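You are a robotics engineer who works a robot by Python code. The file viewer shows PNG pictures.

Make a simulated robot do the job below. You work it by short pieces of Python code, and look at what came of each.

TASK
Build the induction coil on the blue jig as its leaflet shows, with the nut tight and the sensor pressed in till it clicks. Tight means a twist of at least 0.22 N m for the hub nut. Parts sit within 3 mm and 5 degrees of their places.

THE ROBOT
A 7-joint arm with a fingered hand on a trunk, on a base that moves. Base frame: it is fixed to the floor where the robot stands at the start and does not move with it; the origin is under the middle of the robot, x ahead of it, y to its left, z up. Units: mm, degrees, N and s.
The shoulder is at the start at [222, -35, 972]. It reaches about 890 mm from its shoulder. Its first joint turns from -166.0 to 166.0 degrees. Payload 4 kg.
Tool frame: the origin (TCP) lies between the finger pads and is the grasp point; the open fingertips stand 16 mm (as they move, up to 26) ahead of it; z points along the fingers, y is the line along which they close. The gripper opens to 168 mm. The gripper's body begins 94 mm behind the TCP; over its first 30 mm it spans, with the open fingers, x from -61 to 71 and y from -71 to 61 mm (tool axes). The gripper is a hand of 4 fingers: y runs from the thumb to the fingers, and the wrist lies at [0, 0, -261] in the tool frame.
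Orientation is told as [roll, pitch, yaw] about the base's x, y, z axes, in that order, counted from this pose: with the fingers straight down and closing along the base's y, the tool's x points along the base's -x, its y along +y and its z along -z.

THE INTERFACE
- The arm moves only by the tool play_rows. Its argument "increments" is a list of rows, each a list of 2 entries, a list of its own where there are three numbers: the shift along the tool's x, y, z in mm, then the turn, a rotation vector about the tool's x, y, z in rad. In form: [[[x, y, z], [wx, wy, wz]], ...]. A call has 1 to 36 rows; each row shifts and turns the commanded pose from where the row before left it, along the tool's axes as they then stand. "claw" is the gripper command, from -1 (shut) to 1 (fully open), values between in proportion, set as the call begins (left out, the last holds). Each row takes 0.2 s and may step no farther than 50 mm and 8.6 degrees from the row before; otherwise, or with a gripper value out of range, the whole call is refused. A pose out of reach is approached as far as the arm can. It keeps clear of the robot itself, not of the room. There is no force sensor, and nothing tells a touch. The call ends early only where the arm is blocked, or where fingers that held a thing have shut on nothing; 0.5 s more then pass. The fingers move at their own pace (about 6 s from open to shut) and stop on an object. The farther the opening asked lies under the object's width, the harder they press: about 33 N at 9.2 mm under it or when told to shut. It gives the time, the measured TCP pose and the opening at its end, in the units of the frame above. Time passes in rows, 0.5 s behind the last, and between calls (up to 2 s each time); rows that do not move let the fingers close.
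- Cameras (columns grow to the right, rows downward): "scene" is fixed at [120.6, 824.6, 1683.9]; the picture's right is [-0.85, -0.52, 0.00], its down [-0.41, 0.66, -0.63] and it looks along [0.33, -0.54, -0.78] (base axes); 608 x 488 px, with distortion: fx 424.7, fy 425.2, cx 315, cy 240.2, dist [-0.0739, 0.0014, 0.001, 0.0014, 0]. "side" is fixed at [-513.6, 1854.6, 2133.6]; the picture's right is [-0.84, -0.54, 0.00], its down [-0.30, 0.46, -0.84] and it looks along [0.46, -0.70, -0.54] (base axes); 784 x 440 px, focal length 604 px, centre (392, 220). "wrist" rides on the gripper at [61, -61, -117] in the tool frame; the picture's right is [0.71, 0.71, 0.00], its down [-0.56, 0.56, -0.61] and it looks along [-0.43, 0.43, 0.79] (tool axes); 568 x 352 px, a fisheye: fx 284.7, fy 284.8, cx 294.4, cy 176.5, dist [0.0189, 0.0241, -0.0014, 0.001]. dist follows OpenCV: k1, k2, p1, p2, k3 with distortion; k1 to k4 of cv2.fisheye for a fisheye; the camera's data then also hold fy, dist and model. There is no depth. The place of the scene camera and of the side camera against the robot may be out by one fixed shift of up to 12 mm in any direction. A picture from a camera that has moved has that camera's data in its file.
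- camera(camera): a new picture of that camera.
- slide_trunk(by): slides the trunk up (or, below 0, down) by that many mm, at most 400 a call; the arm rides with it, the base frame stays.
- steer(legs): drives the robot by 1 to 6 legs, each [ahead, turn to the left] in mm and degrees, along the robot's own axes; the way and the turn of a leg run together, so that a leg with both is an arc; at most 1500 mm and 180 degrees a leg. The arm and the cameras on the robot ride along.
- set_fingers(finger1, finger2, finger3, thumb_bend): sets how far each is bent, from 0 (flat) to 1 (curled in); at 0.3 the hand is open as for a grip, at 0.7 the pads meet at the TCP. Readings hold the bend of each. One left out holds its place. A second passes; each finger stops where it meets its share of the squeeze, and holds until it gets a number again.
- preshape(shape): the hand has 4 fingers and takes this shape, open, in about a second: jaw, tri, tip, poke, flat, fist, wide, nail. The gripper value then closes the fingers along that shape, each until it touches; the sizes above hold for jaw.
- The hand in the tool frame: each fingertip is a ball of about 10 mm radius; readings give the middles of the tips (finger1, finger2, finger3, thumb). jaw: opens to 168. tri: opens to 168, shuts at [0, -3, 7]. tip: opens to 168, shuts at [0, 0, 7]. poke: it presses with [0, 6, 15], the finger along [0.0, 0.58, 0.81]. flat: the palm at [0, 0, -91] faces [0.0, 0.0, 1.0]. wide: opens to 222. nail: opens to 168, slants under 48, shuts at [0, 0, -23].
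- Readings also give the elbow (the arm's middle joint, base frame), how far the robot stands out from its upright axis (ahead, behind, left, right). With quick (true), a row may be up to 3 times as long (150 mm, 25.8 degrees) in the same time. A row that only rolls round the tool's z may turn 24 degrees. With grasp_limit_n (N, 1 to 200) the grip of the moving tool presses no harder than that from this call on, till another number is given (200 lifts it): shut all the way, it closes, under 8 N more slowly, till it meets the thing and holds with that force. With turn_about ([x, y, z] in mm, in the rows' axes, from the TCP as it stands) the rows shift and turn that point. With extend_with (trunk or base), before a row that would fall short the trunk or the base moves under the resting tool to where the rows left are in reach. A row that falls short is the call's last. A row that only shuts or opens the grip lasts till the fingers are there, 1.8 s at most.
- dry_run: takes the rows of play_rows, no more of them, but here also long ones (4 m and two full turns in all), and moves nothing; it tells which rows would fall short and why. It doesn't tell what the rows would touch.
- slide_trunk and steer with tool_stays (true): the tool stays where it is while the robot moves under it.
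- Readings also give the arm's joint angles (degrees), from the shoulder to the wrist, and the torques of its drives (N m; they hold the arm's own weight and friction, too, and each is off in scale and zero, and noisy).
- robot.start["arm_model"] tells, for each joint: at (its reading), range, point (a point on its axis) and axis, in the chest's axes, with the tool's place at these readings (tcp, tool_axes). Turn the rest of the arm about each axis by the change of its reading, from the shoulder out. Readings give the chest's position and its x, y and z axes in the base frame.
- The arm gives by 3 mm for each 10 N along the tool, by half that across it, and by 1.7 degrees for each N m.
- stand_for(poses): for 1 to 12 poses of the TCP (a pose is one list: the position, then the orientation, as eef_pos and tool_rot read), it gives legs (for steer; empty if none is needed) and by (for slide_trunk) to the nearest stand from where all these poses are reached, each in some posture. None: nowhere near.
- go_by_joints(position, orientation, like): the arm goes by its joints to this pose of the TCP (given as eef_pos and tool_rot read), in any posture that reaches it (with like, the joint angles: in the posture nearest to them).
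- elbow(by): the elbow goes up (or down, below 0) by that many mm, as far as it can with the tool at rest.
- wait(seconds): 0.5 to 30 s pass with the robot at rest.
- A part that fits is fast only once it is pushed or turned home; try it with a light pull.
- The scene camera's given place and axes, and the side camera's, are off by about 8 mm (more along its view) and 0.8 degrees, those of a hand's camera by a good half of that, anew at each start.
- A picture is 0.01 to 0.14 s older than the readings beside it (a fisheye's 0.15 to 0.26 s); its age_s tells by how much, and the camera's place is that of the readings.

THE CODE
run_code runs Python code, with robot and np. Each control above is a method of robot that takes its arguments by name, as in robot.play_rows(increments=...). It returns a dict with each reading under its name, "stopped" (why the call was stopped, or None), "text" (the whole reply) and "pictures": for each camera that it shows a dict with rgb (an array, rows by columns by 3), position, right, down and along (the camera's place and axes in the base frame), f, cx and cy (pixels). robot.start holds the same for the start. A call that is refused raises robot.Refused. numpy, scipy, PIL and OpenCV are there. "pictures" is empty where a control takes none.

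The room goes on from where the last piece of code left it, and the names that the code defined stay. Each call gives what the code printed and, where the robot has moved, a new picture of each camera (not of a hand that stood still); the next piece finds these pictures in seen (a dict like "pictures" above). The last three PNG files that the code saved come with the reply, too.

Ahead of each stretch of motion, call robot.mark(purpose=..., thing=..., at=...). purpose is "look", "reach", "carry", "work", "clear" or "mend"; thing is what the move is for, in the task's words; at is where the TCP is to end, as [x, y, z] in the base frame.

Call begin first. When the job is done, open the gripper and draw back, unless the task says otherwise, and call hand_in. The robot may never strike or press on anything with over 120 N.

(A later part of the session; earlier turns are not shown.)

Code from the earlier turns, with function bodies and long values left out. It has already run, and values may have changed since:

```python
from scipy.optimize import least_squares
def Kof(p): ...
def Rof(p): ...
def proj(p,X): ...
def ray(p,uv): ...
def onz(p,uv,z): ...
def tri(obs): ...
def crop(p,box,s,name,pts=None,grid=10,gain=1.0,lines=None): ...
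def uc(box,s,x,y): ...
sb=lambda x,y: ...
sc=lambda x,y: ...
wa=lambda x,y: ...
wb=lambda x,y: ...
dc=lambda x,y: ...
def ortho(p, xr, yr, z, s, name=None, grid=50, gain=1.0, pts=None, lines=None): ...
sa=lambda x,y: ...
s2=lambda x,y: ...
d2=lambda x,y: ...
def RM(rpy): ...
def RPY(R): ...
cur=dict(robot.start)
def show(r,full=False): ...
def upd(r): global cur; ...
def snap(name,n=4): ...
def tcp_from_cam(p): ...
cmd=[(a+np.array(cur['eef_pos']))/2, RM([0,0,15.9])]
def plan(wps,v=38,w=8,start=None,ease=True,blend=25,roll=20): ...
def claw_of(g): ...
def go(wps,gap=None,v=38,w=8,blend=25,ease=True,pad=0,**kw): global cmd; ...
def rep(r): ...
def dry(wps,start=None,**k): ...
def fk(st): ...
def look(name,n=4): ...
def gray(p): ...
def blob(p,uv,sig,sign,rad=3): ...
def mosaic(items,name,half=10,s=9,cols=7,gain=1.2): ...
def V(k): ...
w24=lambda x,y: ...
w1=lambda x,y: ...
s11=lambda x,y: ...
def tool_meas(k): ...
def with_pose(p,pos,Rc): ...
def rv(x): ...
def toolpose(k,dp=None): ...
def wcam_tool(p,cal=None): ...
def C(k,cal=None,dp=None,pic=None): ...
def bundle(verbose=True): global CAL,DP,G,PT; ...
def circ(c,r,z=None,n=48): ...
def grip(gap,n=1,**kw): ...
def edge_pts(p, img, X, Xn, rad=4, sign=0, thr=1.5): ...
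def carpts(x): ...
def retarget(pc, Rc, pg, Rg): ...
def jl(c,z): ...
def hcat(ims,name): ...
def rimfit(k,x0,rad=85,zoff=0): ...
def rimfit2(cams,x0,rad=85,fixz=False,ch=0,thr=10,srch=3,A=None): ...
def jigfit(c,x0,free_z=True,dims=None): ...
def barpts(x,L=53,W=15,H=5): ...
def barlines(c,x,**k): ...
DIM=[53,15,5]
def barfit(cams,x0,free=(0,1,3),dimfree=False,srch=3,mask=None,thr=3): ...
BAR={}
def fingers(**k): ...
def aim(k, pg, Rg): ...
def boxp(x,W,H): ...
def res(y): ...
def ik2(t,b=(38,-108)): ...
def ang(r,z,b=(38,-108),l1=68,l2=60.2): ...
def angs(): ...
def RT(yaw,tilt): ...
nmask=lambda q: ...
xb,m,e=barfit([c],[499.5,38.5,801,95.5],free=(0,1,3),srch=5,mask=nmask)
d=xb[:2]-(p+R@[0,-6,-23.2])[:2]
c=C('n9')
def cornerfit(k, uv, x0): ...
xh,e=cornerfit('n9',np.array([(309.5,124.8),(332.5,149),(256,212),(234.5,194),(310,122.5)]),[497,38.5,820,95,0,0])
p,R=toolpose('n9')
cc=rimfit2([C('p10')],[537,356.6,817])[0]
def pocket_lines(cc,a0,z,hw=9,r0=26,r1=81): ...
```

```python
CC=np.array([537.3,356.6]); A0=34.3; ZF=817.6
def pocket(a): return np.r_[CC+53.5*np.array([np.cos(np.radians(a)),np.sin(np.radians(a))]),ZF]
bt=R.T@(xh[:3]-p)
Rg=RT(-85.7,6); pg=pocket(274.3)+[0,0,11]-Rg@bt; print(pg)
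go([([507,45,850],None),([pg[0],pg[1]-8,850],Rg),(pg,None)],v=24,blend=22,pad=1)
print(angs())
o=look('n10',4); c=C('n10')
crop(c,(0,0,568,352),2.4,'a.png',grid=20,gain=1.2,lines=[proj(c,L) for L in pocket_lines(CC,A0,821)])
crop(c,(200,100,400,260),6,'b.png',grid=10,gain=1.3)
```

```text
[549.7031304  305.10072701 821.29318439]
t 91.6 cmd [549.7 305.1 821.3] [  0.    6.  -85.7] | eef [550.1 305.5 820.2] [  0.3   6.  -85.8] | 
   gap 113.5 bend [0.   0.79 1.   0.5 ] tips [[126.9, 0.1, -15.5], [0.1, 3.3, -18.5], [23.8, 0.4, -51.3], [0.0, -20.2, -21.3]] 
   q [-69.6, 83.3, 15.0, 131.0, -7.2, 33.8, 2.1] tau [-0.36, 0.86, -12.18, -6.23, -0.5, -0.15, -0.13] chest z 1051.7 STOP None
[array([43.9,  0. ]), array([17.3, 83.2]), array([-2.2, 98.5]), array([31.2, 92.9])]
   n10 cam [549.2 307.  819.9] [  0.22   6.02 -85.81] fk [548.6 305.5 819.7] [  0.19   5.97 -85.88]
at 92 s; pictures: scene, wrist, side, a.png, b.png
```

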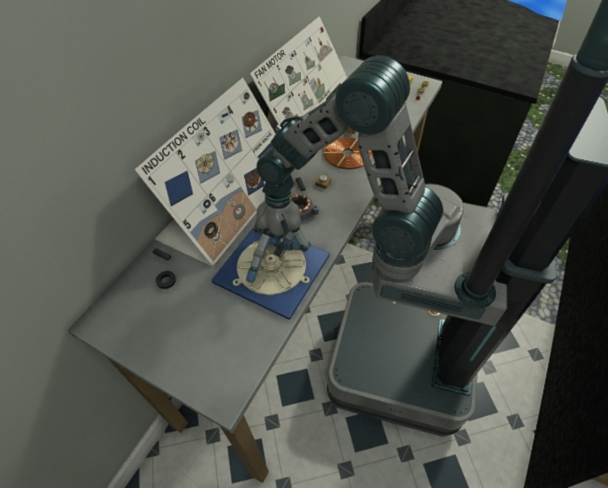

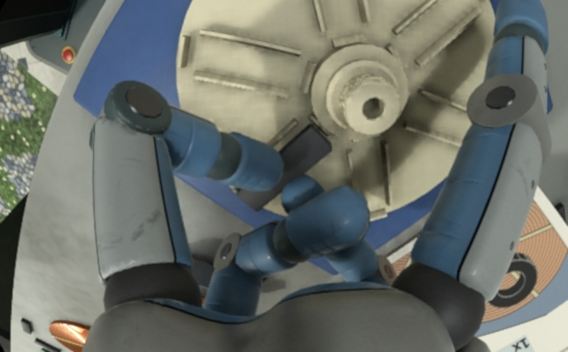

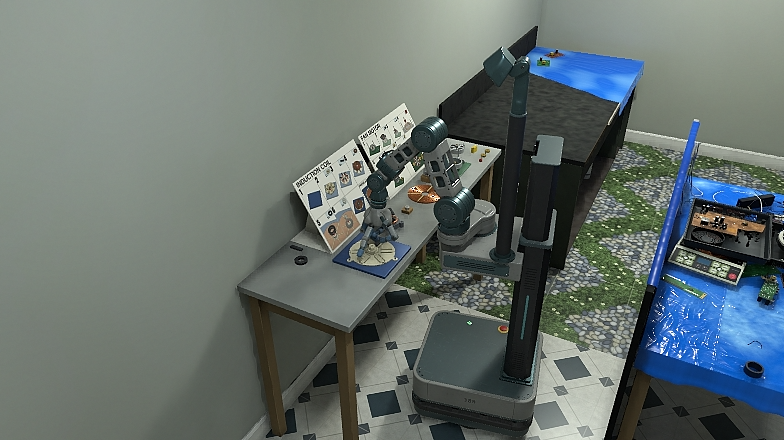

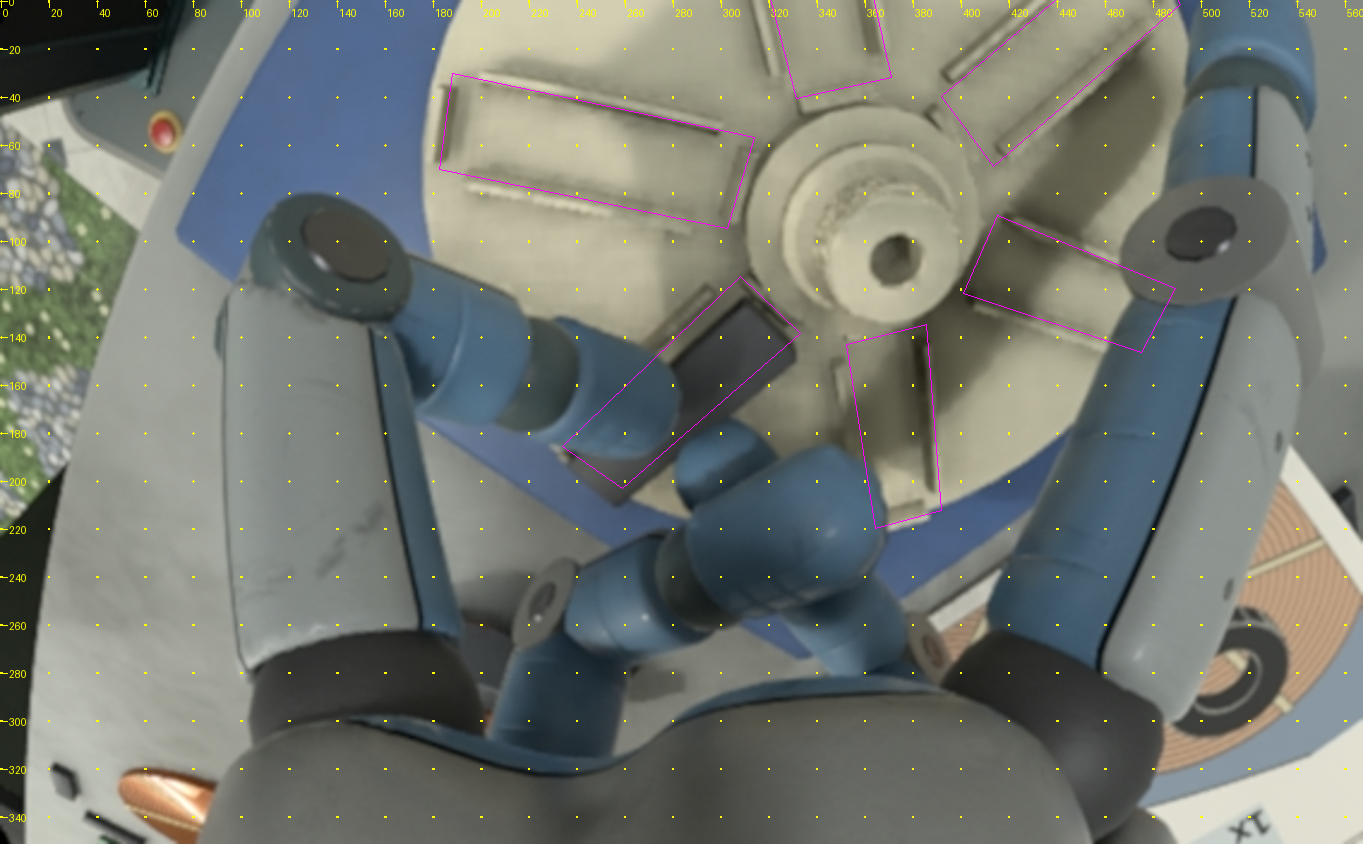

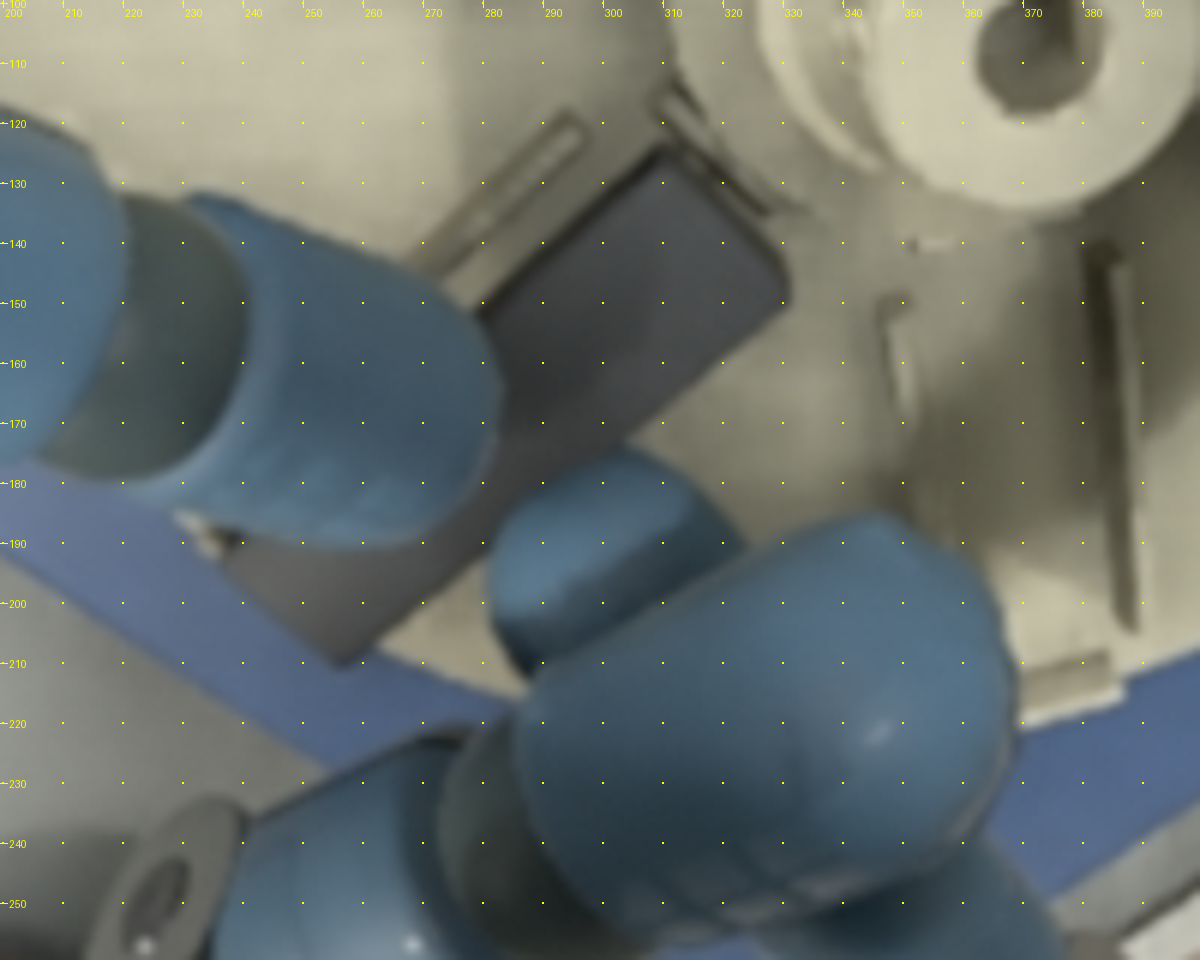

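```python
def carfit(k,mask=nmask,hub=True):
    c=C(k); x=np.r_[CC,817.6]; A=np.radians(np.arange(0,360,1.5)); im=np.asarray(c['rgb'],float); img=im[...,0]
    pts=lambda x,A,r=85,dz=0:x[:3]+np.c_[r*np.cos(A),r*np.sin(A),0*A+dz]
    Ah=np.radians(np.arange(0,360,15.))
    for it in range(4):
        e,n,ok=edge_pts(c,img,pts(x,A),pts(x,A+.01),rad=6 if it<2 else 3,thr=8); ok&=mask(e)
        e2,n2,ok2=edge_pts(c,img,pts(x,Ah,4.5,26.2),pts(x,Ah+.01,4.5,26.2),rad=5,thr=4); ok2&=mask(e2)&hub
        s=least_squares(lambda x:np.r_[((proj(c,pts(x,A))-e)*n).sum(1)[ok],((proj(c,pts(x,Ah,4.5,26.2))-e2)*n2).sum(1)[ok2],(x[2]-817.6)*.3],x,loss='cauchy',f_scale=.4); x=s.x
    print('   carrier',x.round(2),ok.sum(),ok2.sum(),np.median(np.abs(s.fun)).round(2)); return x
xc=carfit('n10')
xh,e=cornerfit('n10',np.array([(310,125.8),(333,149.3),(256.5,212),(235,194.3),(310.3,122.7)]),[541,303,828,95,0,0]); print(xh.round(2),e)
DIM[:]=[52,14.8,5.5]
xh2,m,e=barfit([c],xh,free=(0,1,2,3,4),srch=3,mask=nmask); print(xh2.round(2),m,e)
def pk(xc,a): return xc+53.5*np.array([np.cos(np.radians(a)),np.sin(np.radians(a)),0])
print(pk(xc,274.3))
crop(c,(170,0,440,230),4.5,'b.png',grid=0,gain=1.,lines=[proj(c,L) for L in pocket_lines(xc,A0,xc[2]+3.5)]+barlines(c,xh2[:6],L=52,W=14.8,H=5.5)+[proj(c,circ(xc,r,xc[2]+z)) for r,z in((4.5,26.2),(12,26.2),(22,6),(15,12))])
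```

```text
carrier [536.83 355.15 816.4 ] 32 24 0.11
[540.77 304.13 827.23  94.29  -9.63  -2.01] 0.39091991388467306
[540.23 304.15 827.49  93.84  -4.55  -2.01  52.    14.8    5.5 ] 30 0.09350223382296233
[540.84489739 301.80192228 816.4035736 ]
at 92 s; pictures: b.png
```

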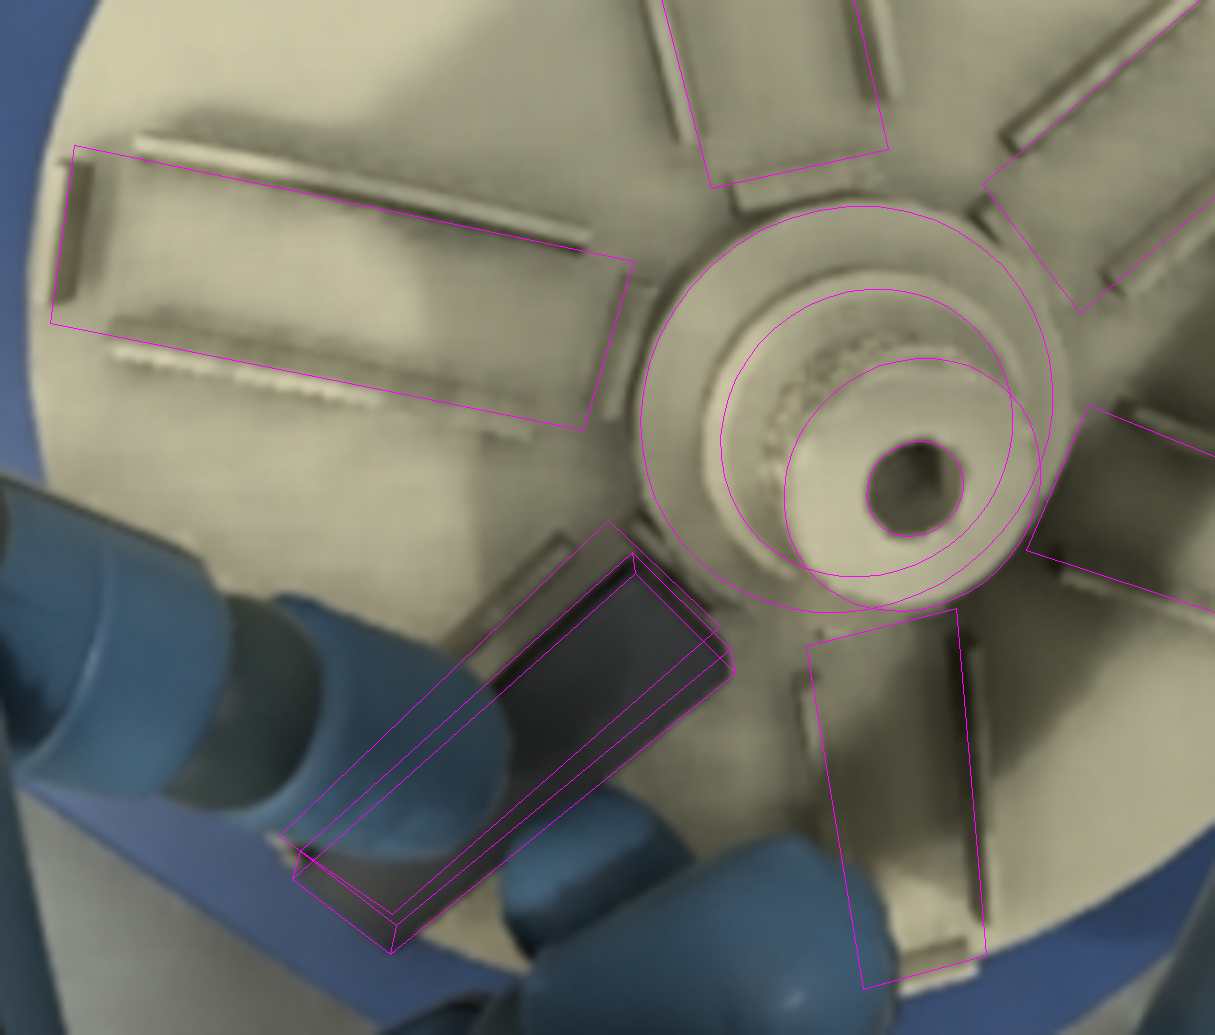

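```python
def pk(xc,a): return xc+53.1*np.array([np.cos(np.radians(a)),np.sin(np.radians(a)),0])
go([(cmd[0]+[0.3,-1.9,-4],None),(cmd[0]+[0.3,-1.9,-9.5],None)],v=3.5,blend=2)
o=look('n11',4); c=C('n11'); xc=carfit('n11')
xh2,m,e=barfit([c],np.r_[xh2[:3]+[.3,-1.9,-9.5],xh2[3:6]],free=(0,1,2,3,4),srch=4,mask=nmask); print(xh2.round(2),m,e,pk(xc,274.3))
crop(c,(200,100,400,260),6,'b.png',grid=0,gain=1.2,lines=[proj(c,L) for L in pocket_lines(xc,A0,xc[2]+3.5,r0=25.5,r1=80.7)])
```

```text
t 92.6 cmd [550.  303.2 811.8] [  0.    6.  -85.7] | eef [548.8 305.3 813.2] [  0.2   6.  -85.7] | 
   gap 113.5 bend [0.   0.79 1.   0.49] tips [[126.9, 0.1, -15.5], [0.5, 4.3, -18.7], [23.8, 0.4, -51.3], [-0.2, -21.3, -22.0]] 
   q [-69.3, 83.3, 16.1, 131.2, -7.1, 32.6, 1.5] tau [1.64, 0.6, -9.22, -5.54, 0.69, -0.48, -0.08] chest z 1051.9 STOP None
   n11 cam [549.1 304.7 814. ] [  0.16   6.01 -85.72] fk [548.5 303.7 813.8] [  0.17   5.97 -85.75]
   carrier [537.14 355.99 816.28] 27 24 0.1
[538.63 303.44 824.91  95.93 -11.62  -2.01  52.    14.8    5.5 ] 44 0.24734977806361075 [541.12266536 303.04357755 816.27609696]
at 93 s; pictures: scene, wrist, side, b.png
```

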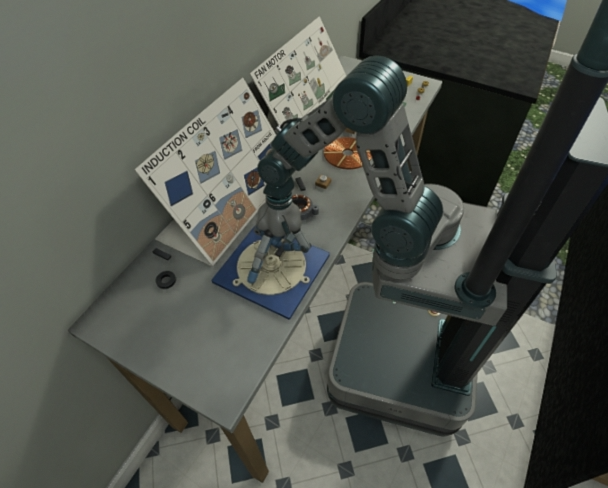

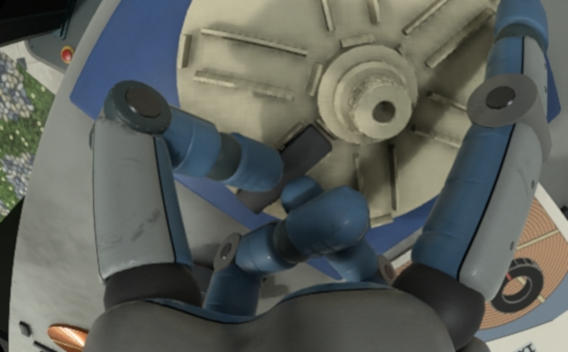

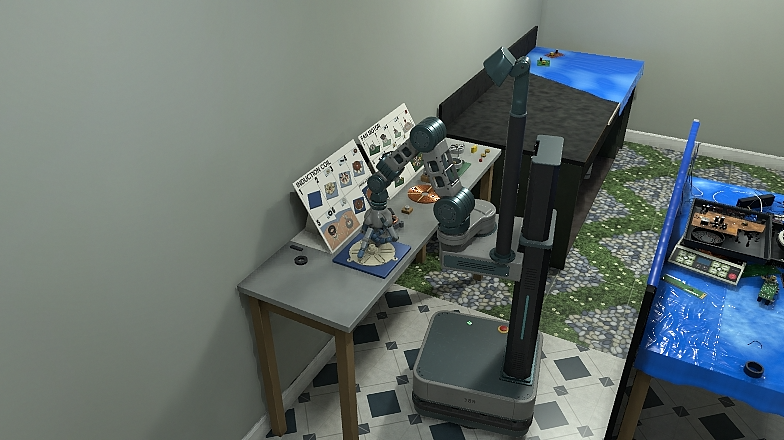

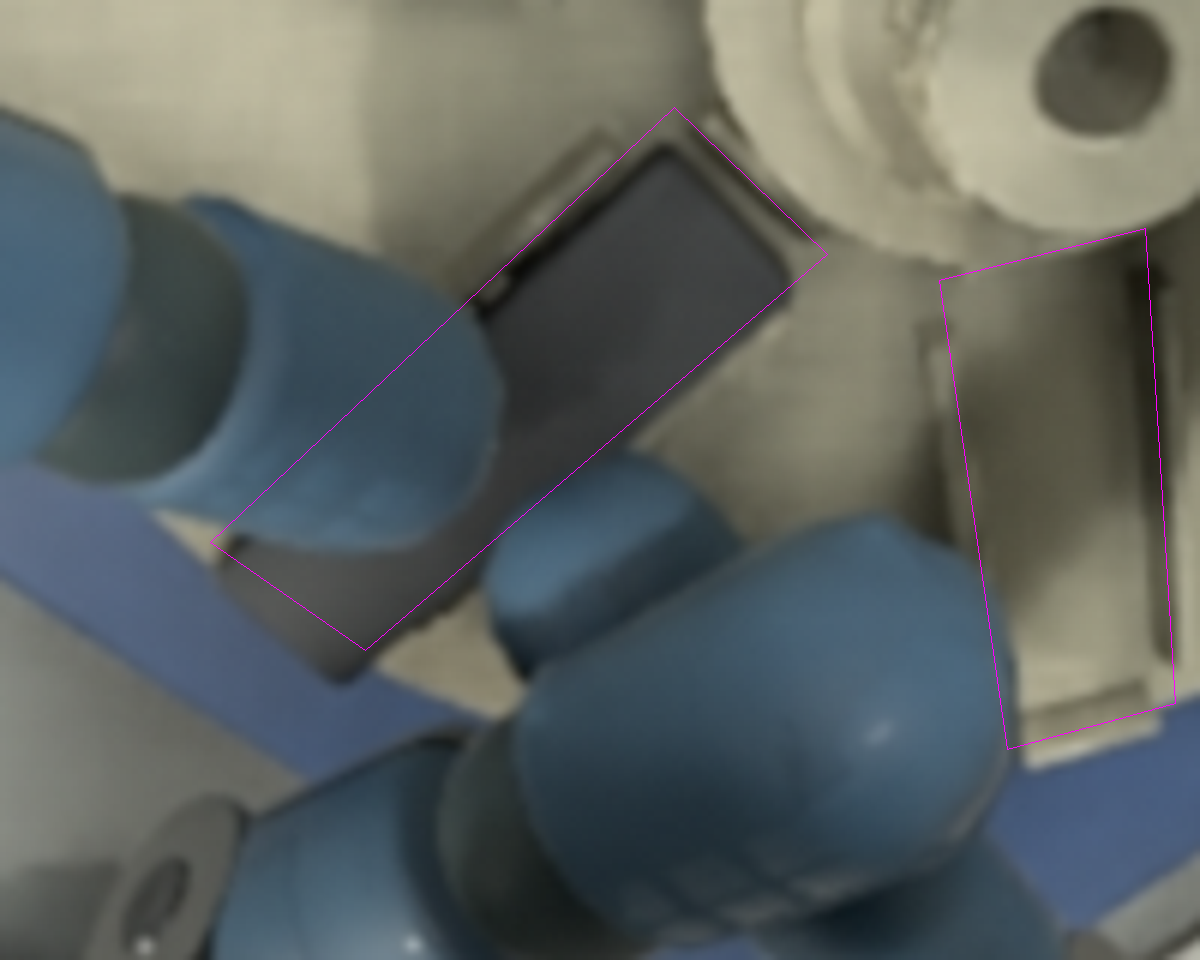

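```python
go([(cmd[0]+[0.3,0.3,2.8],None)],v=3,pad=1)
o=look('n12',2); xc=carfit('n12')
robot.mark(purpose='clear',thing='ferrite bar',at=[545,300,895])
go([(cmd[0]+[0,0,45],None),(cmd[0]+[-5,-5,80],None)],gap=24,v=22)
o=look('n13',4); c=C('n13'); xc=carfit('n13',mask=lambda q:(q[:,0]>190)&(q[:,0]<430)&(q[:,1]<130))
crop(c,(150,0,450,220),4,'b.png',grid=0,gain=1.2)
```

```text
t 93.0 cmd [550.3 303.5 814.6] [  0.    6.  -85.7] | eef [549.2 305.4 813.7] [  0.1   5.9 -85.7] | 
   gap 113.5 bend [0.   0.79 1.   0.49] tips [[126.9, 0.1, -15.5], [-0.6, 3.9, -19.0], [23.8, 0.4, -51.3], [-0.2, -21.3, -22.0]] 
   q [-69.2, 83.1, 16.0, 131.1, -7.1, 32.8, 1.6] tau [1.41, 1.01, -11.52, -6.47, -0.04, -0.79, -0.14] chest z 1051.6 STOP None
   n12 cam [550.1 304.1 813. ] [  0.06   5.96 -85.69] fk [549.3 304.2 814.2] [  0.15   5.96 -85.74]
   carrier [537.68 355.86 816.71] 25 24 0.11
t 94.4 cmd [545.3 298.5 894.6] [  0.    6.  -85.7] | eef [544.2 298.3 894.3] [  0.3   6.1 -85.8] | 
   gap 24.4 bend [0.05 0.72 0.11 0.48] tips [[123.8, -0.4, -12.4], [-0.1, 20.8, -23.4], [-117.5, -0.8, -7.9], [0.0, -22.2, -24.1]] 
   q [-68.3, 83.9, 1.7, 129.2, -9.1, 48.9, 3.0] tau [0.81, -0.09, -9.11, -8.22, -0.38, 0.06, -0.08] chest z 1051.7 STOP None
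   n13 cam [544.6 298.6 893.3] [  0.22   6.   -85.78] fk [543.8 297.8 893.8] [  0.25   5.96 -85.82]
   carrier [536.23 354.61 818.13] 59 24 0.1
at 94 s; pictures: scene, wrist, side, b.png
```

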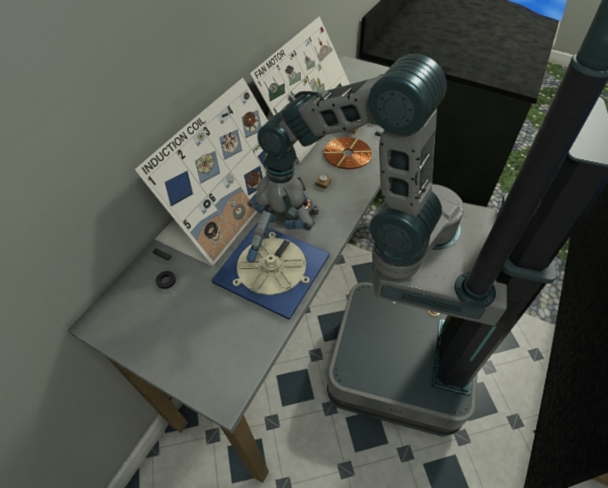

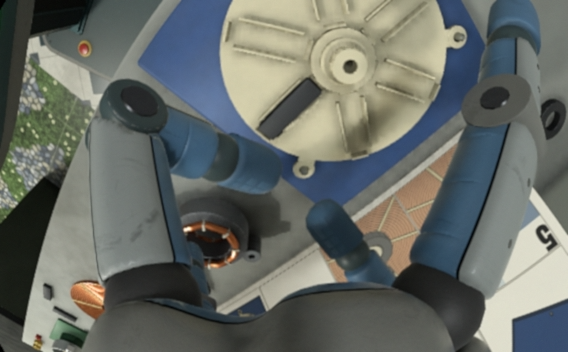

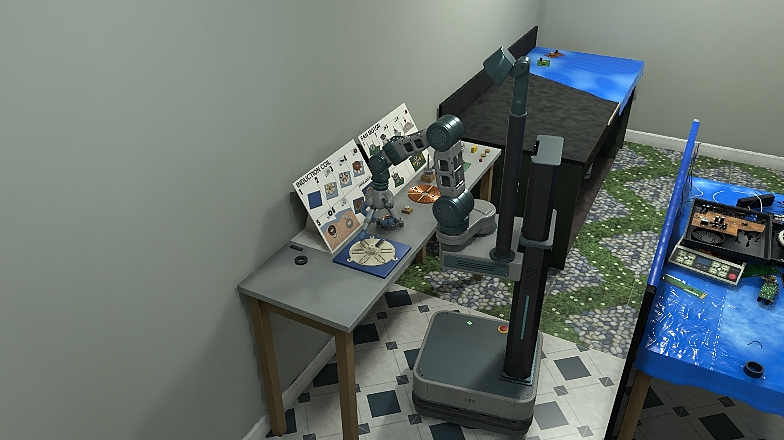

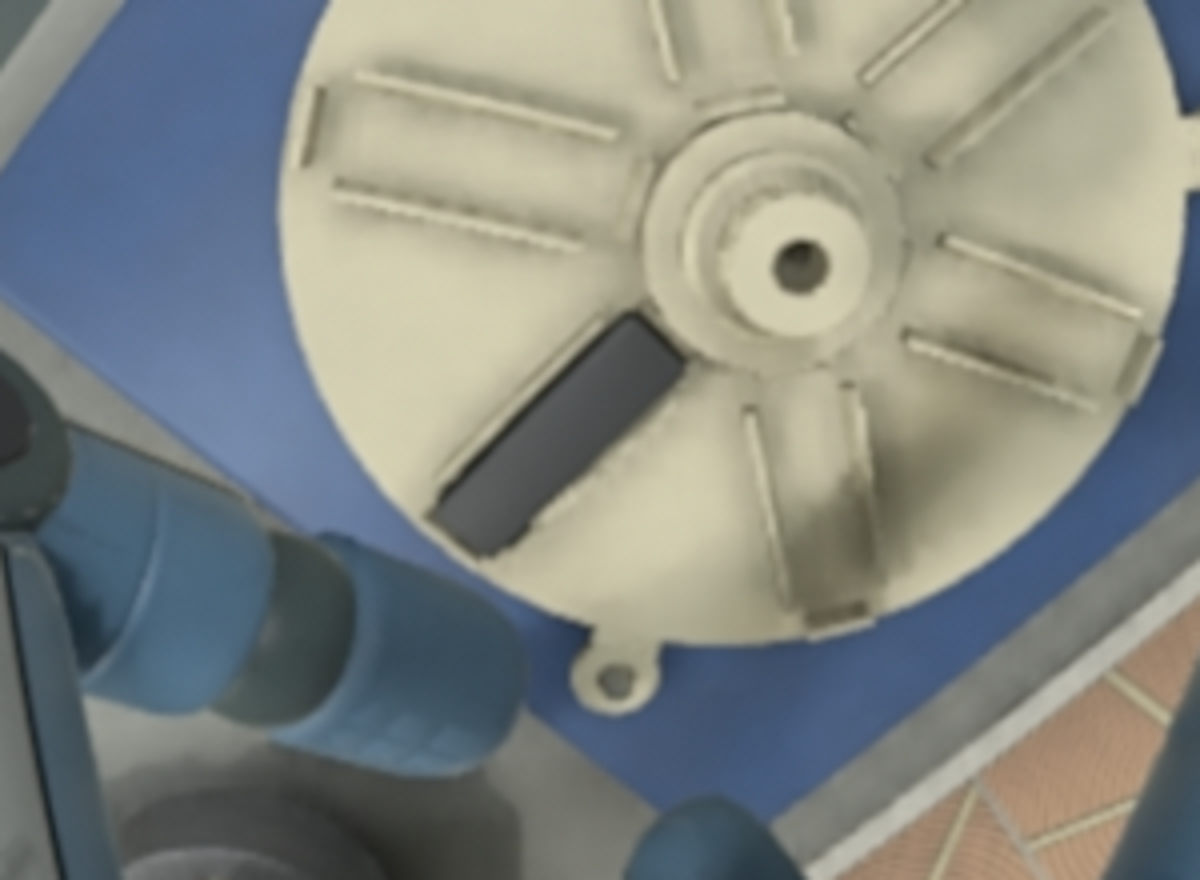

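```python
xq,m,e=barfit([c],np.r_[pk(xc,274.3),94.3],free=(0,1,2,3),srch=4); print((xq[:3]-pk(xc,274.3)).round(2),xq[3],m,e)
def hover_pose(b,yaw,h,tilt=6,dx=0):
    t=np.array(cur['fingertips']); pin=np.array([dx,t[3,1]+17.2,-23.4]); Rg=RT(yaw,tilt)
    return np.r_[b[:2],b[2]+10.2+h]-Rg@pin,Rg
pg,Rg=hover_pose(BAR['D'],BAR['D'][3]-180,22)
robot.mark(purpose='reach',thing='ferrite bar',at=(pg-[0,0,22]).round().tolist())
fingers(finger1=0.0,finger3=1.0)
go([([520,40,890],None),([pg[0],pg[1]+10,875],Rg),(pg,None)],v=32,blend=40,pad=1)
o=look('d1',4); c=C('d1')
xb,m,e=barfit([c],BAR['D'],free=(0,1,3),srch=6,mask=nmask); print(xb.round(2),m,e)
xb2,m,e=barfit([c],xb[:4],free=(0,1,2,3),srch=3,mask=nmask); print(xb2.round(2),m,e)
crop(c,(0,0,568,352),2.4,'a.png',grid=20,gain=1.3,lines=barlines(c,xb[:6],L=52))
```

```text
[-3.28  2.35 10.49] 94.40617096579774 54 0.10355375477651144
t 95.7 cmd [545.3 298.5 894.6] [  0.    6.  -85.7] | eef [544.4 298.4 894. ] [  0.3   6.1 -85.8] | 
   gap 113.1 bend [0.   0.72 0.45 0.48] tips [[126.4, 0.0, -14.7], [-0.1, 20.8, -23.4], [-61.2, -0.3, 13.6], [0.0, -22.2, -24.1]] 
   q [-68.3, 83.8, 1.8, 129.1, -9.1, 48.9, 3.0] tau [0.17, 0.22, -9.55, -7.82, -0.34, -0.05, -0.1] chest z 1051.7 STOP None
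t 100.0 cmd [ 491.1 -213.   809.9] [  0.    6.  -76.9] | eef [ 491.8 -211.9  808.4] [  0.    6.  -77.2] | 
   gap 113.2 bend [0.   0.72 1.   0.48] tips [[126.4, 0.0, -14.7], [-0.1, 20.8, -23.4], [22.6, 0.4, -51.5], [0.0, -22.2, -24.1]] 
   q [-17.1, 108.2, 40.3, 90.5, -0.4, 55.1, -87.7] tau [-0.39, 0.84, -19.68, -7.34, -0.02, 0.09, -0.05] chest z 1052.1 STOP None
   d1 cam [ 490.7 -212.8  809.1] [ -0.15   6.07 -77.18] fk [ 490.6 -214.1  809.7] [  0.03   5.91 -77.19]
[ 486.2  -217.23  801.    103.54    0.      0.     52.     14.8     5.5 ] 28 0.09408967381553393
[ 485.99 -217.19  801.41  103.48    0.      0.     52.     14.8     5.5 ] 28 0.09318864206521893
at 100 s; pictures: scene, wrist, side, a.png
```

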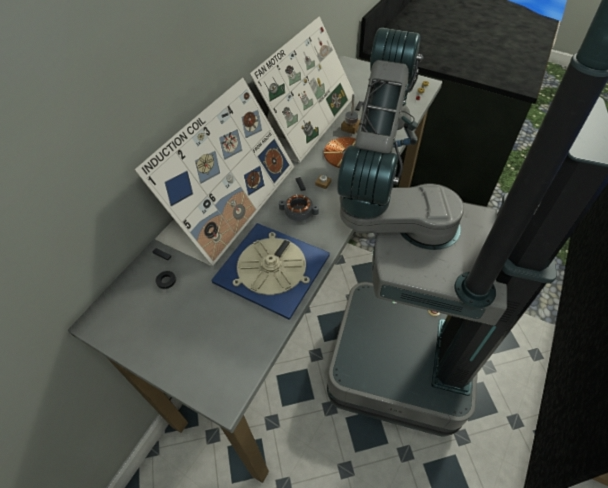

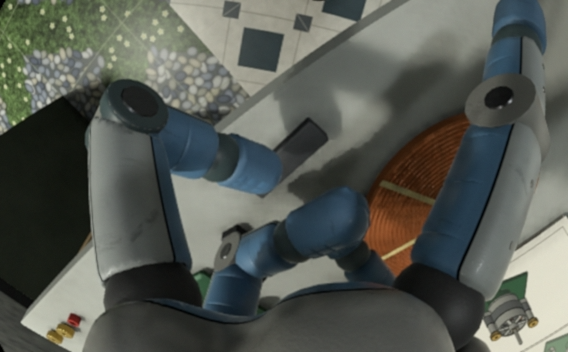

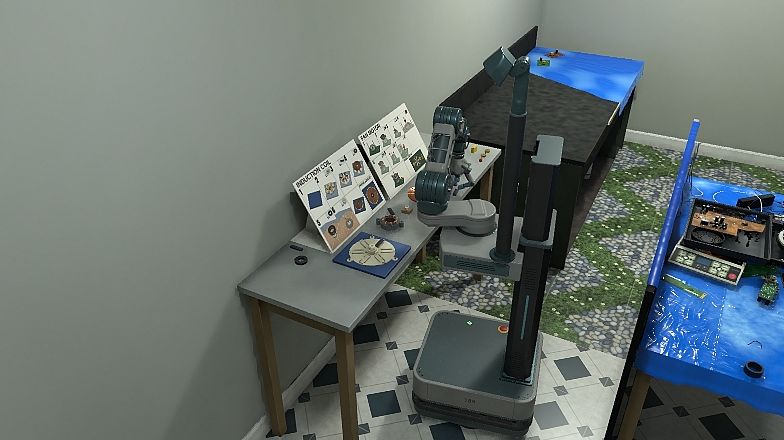

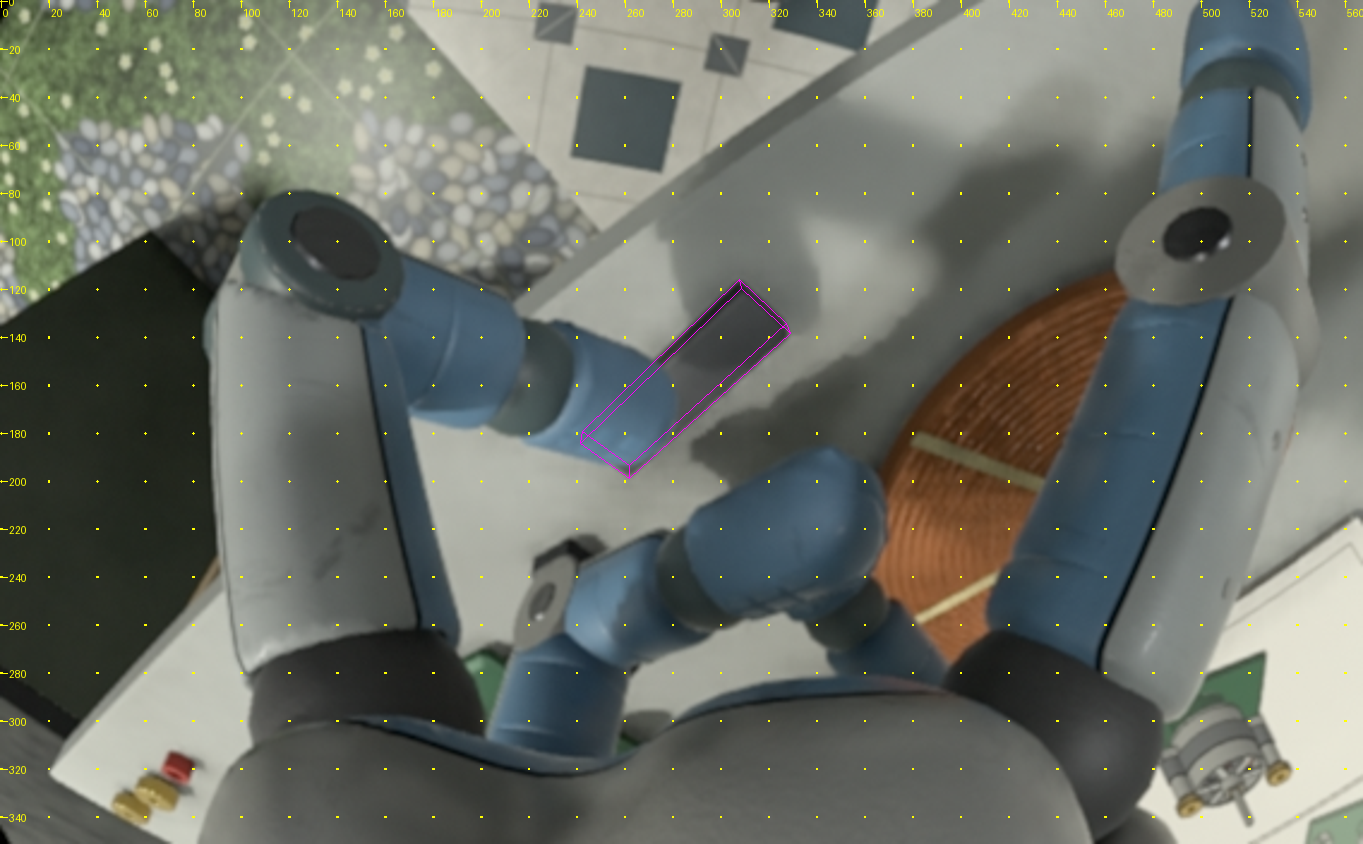

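```python
c13=C('n13'); xs=np.r_[pk(np.array([536.23,354.61,818.13]),274.3),94.3]
a=crop(c13,(245,65,335,150),9,None,grid=0,gain=1.7); b=crop(c13,(245,65,335,150),9,None,grid=0,gain=1.7,lines=barlines(c13,xs,L=52,W=14.8,H=5.5)[:1])
hcat([a,b],'a.png')
xs=np.r_[pk(np.r_[CC,817.5],274.3),94.3]
cs,cd=C('S',pic='d1'),C('D',pic='d1')
hcat([crop(cs,(265,230,300,265),20,None,grid=0,lines=barlines(cs,xs,L=52,W=14.8,H=5.5)[:1]),crop(cd,(365,230,400,265),20,None,grid=0,lines=barlines(cd,xs,L=52,W=14.8,H=5.5)[:1])],'b.png')
```

```text
at 100 s; pictures: a.png, b.png
```

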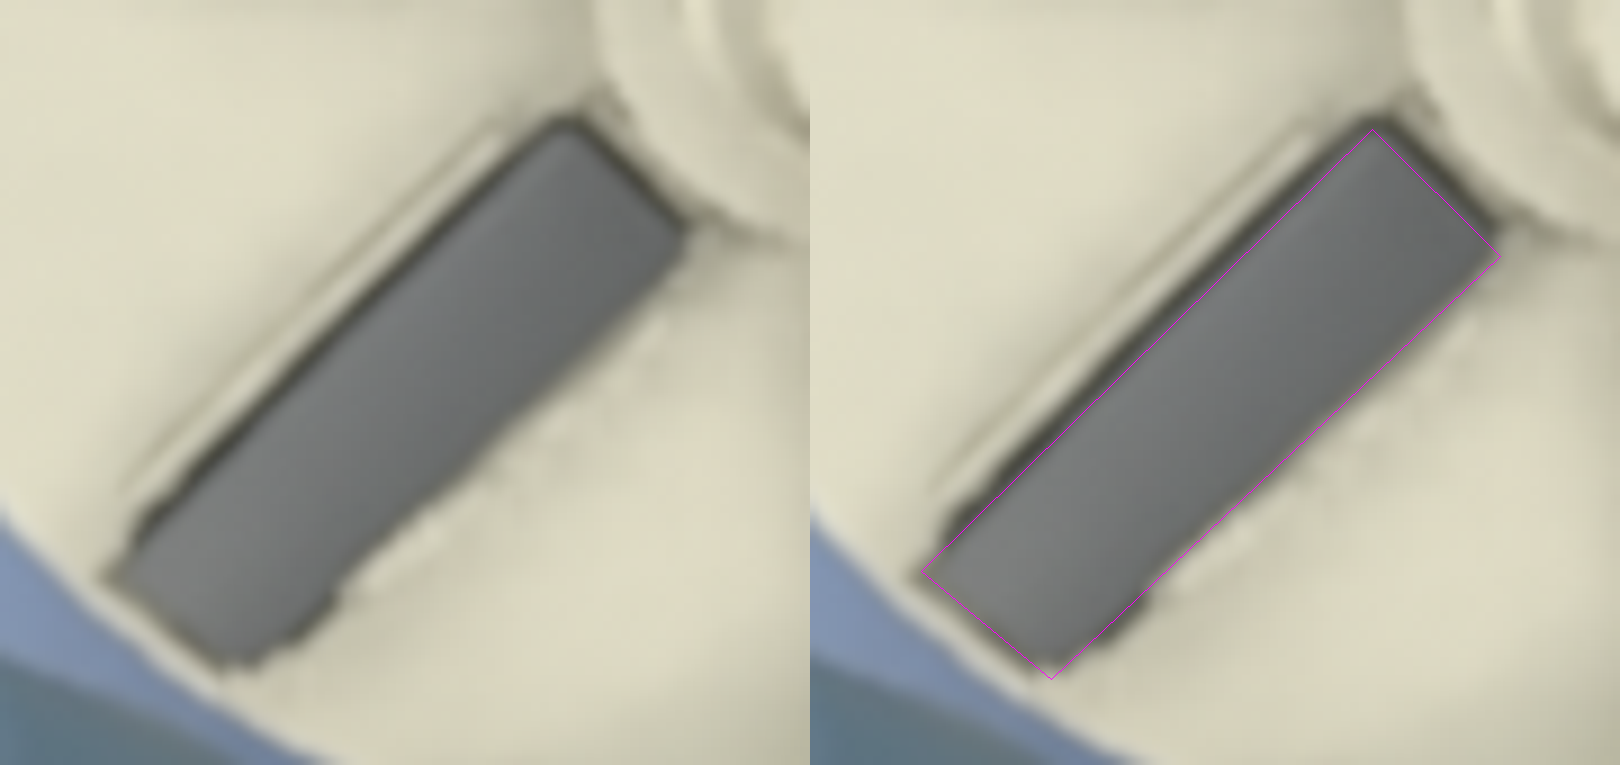

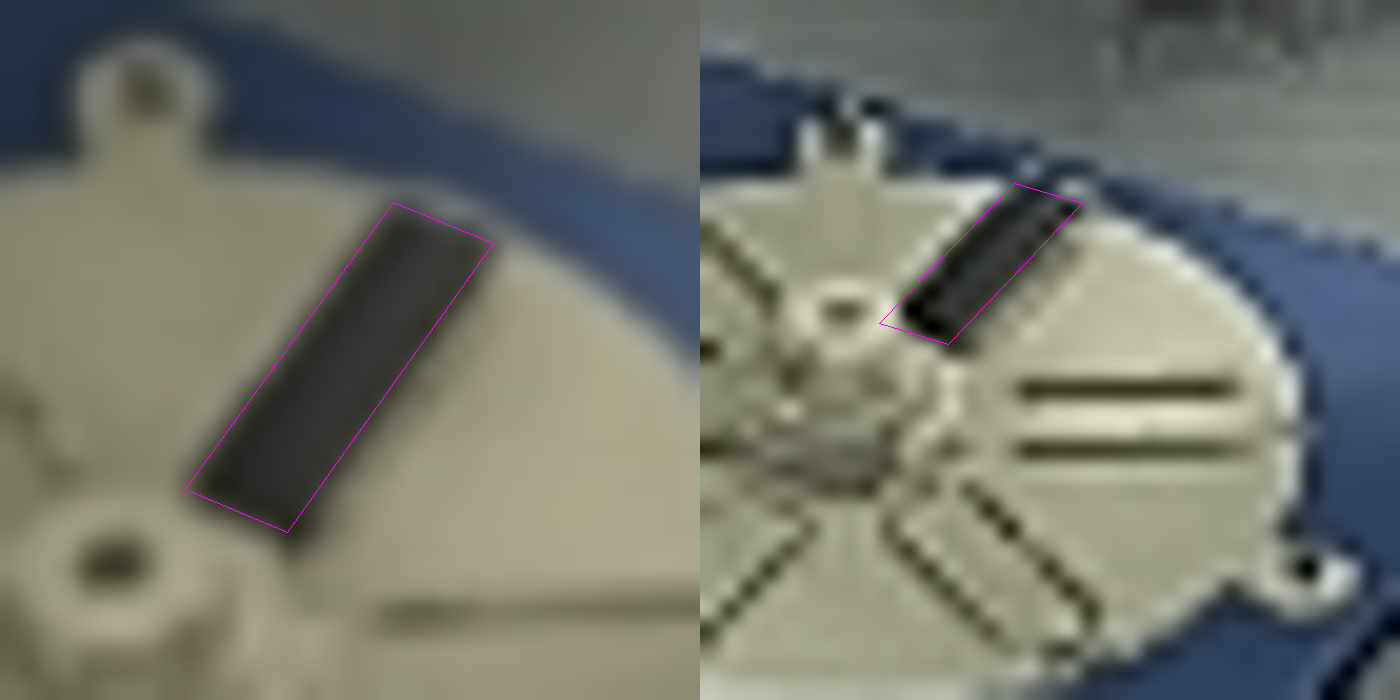

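```python
def tipdist(): t=np.array(cur['fingertips']); return np.linalg.norm(t[1]-t[3])
def pick(k,xb,yaw,tilt=6,dx=0):
    pg,Rg=hover_pose(xb,yaw,-0.8,tilt,dx); pg,Rg=aim(k,pg,Rg)
    go([(pg+[0,0,9],Rg),(pg,None)],v=8,blend=4,grasp_limit_n=45)
    fingers(finger2=1.0); print(tipdist())
pick('d1',xb,xb[3]-180)
o=look('d2',2); c=C('d2')
crop(c,(200,100,400,260),6,'a.png',grid=20,gain=1.6)
```

```text
t 101.1 cmd [ 490.7 -213.5  787.8] [  0.04   6.01 -76.17] | eef [ 491.4 -214.6  787.5] [  0.    5.9 -76.1] | 
   gap 113.1 bend [0.   0.72 1.   0.48] tips [[126.4, 0.0, -14.7], [0.1, 21.3, -24.1], [22.6, 0.4, -51.5], [0.0, -22.2, -24.1]] 
   q [-16.7, 107.8, 43.2, 90.6, -0.2, 52.2, -89.0] tau [-0.39, 0.76, -18.88, -6.39, -0.04, 0.21, -0.03] chest z 1052.1 STOP None
t 102.0 cmd [ 490.7 -213.5  787.8] [  0.04   6.01 -76.17] | eef [ 489.5 -213.2  787.5] [  0.    5.9 -76.1] | 
   gap 113.1 bend [0.   0.75 1.   0.48] tips [[126.4, 0.0, -14.7], [-0.2, 13.5, -21.8], [22.6, 0.4, -51.5], [0.0, -22.2, -24.1]] 
   q [-16.8, 107.9, 43.1, 90.7, -0.2, 52.2, -88.9] tau [0.57, 0.72, -18.06, -6.59, 0.18, 0.19, -0.09] chest z 1052.1 STOP None
35.77457197507749
   d2 cam [ 491.7 -213.6  787.5] [  0.01   6.05 -76.06] fk [ 490.1 -214.2  787.6] [  0.03   5.99 -76.16]
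at 102 s; pictures: scene, wrist, side, a.png
```

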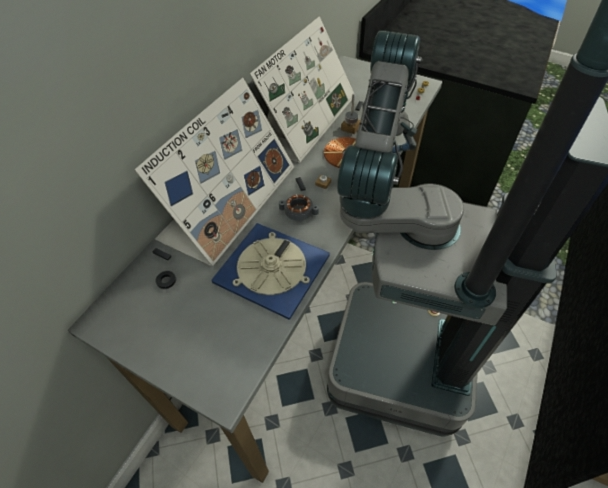

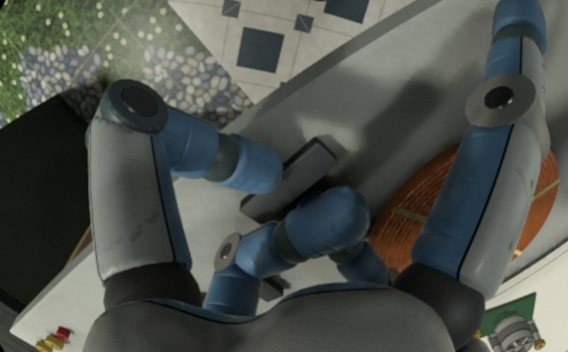

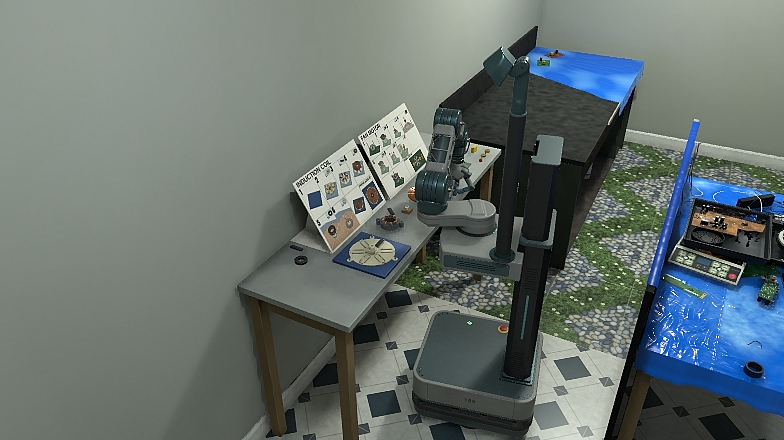

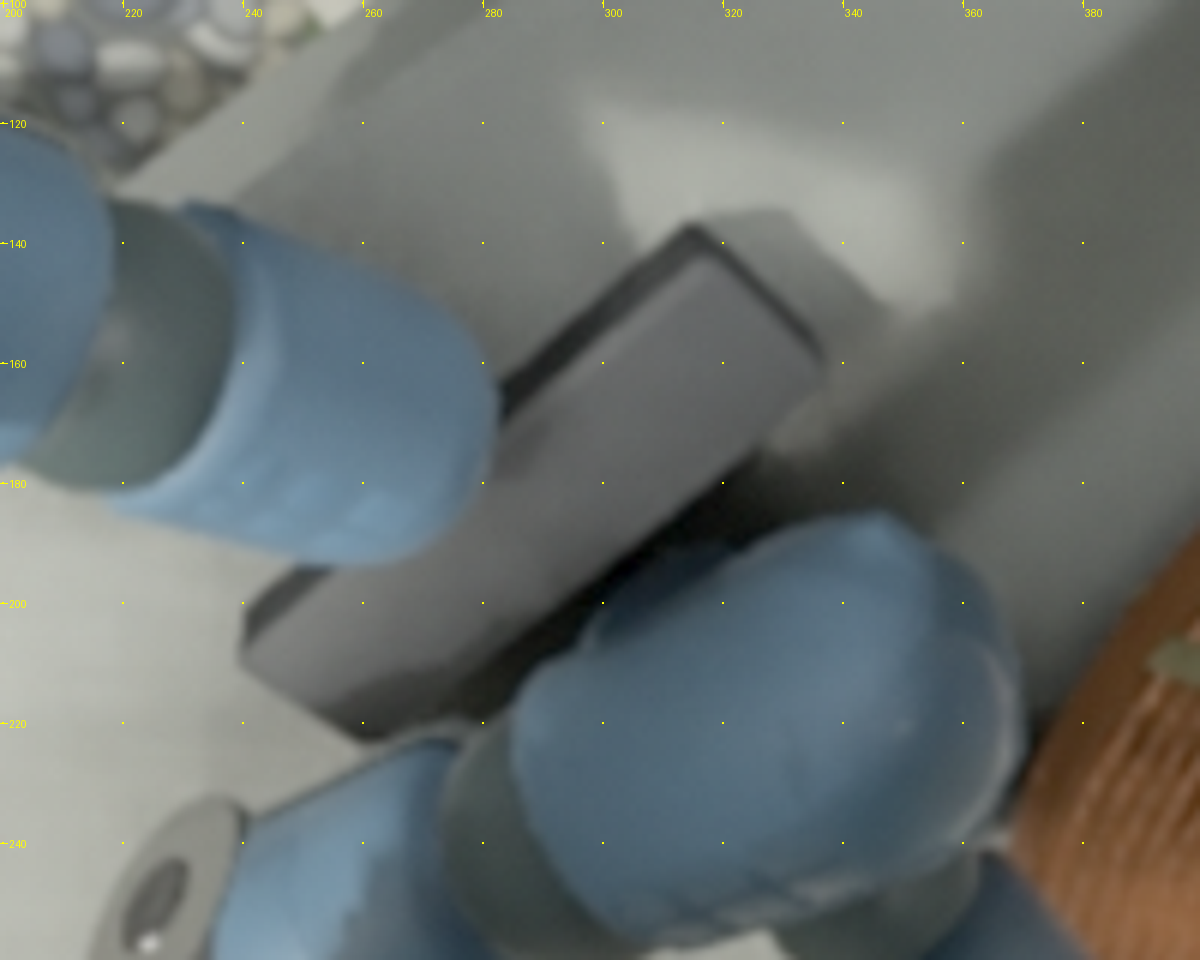

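```python
r=upd(robot.wait(seconds=0.6)); rep(r); print(tipdist())
if tipdist()>28.5:
    fingers(finger2=1.0); print(tipdist())
o=look('d3',2); c=C('d3')
crop(c,(200,100,400,260),6,'a.png',grid=20,gain=1.6)
```

```text
t 102.6 cmd [ 490.7 -213.5  787.8] [  0.04   6.01 -76.17] | eef [ 489.5 -213.2  787.5] [  0.    5.9 -76.1] | 
   gap 113.1 bend [0.   0.75 1.   0.48] tips [[126.4, 0.0, -14.7], [-0.2, 13.5, -21.8], [22.6, 0.4, -51.5], [0.0, -22.2, -24.1]] 
   q [-16.8, 107.9, 43.1, 90.7, -0.2, 52.2, -88.9] tau [0.7, 0.63, -18.08, -6.62, 0.17, 0.19, -0.09] chest z 1052.1 STOP None
35.77457197507749
t 103.7 cmd [ 490.7 -213.5  787.8] [  0.04   6.01 -76.17] | eef [ 491.2 -213.6  788. ] [  0.    5.9 -76.1] | 
   gap 113.2 bend [0.   0.78 1.   0.48] tips [[126.4, 0.0, -14.7], [0.2, 8.6, -21.9], [22.6, 0.4, -51.5], [0.1, -22.5, -22.8]] 
   q [-16.9, 107.9, 43.0, 90.7, -0.2, 52.3, -88.9] tau [0.86, 1.1, -17.16, -6.12, 0.37, 0.08, -0.1] chest z 1052.1 STOP None
31.11318048673263
   d3 cam [ 491.3 -213.5  788.4] [ -0.05   6.03 -76.08] fk [ 490.6 -213.7  788.4] [  0.03   5.99 -76.06]
at 104 s; pictures: scene, wrist, side, a.png
```

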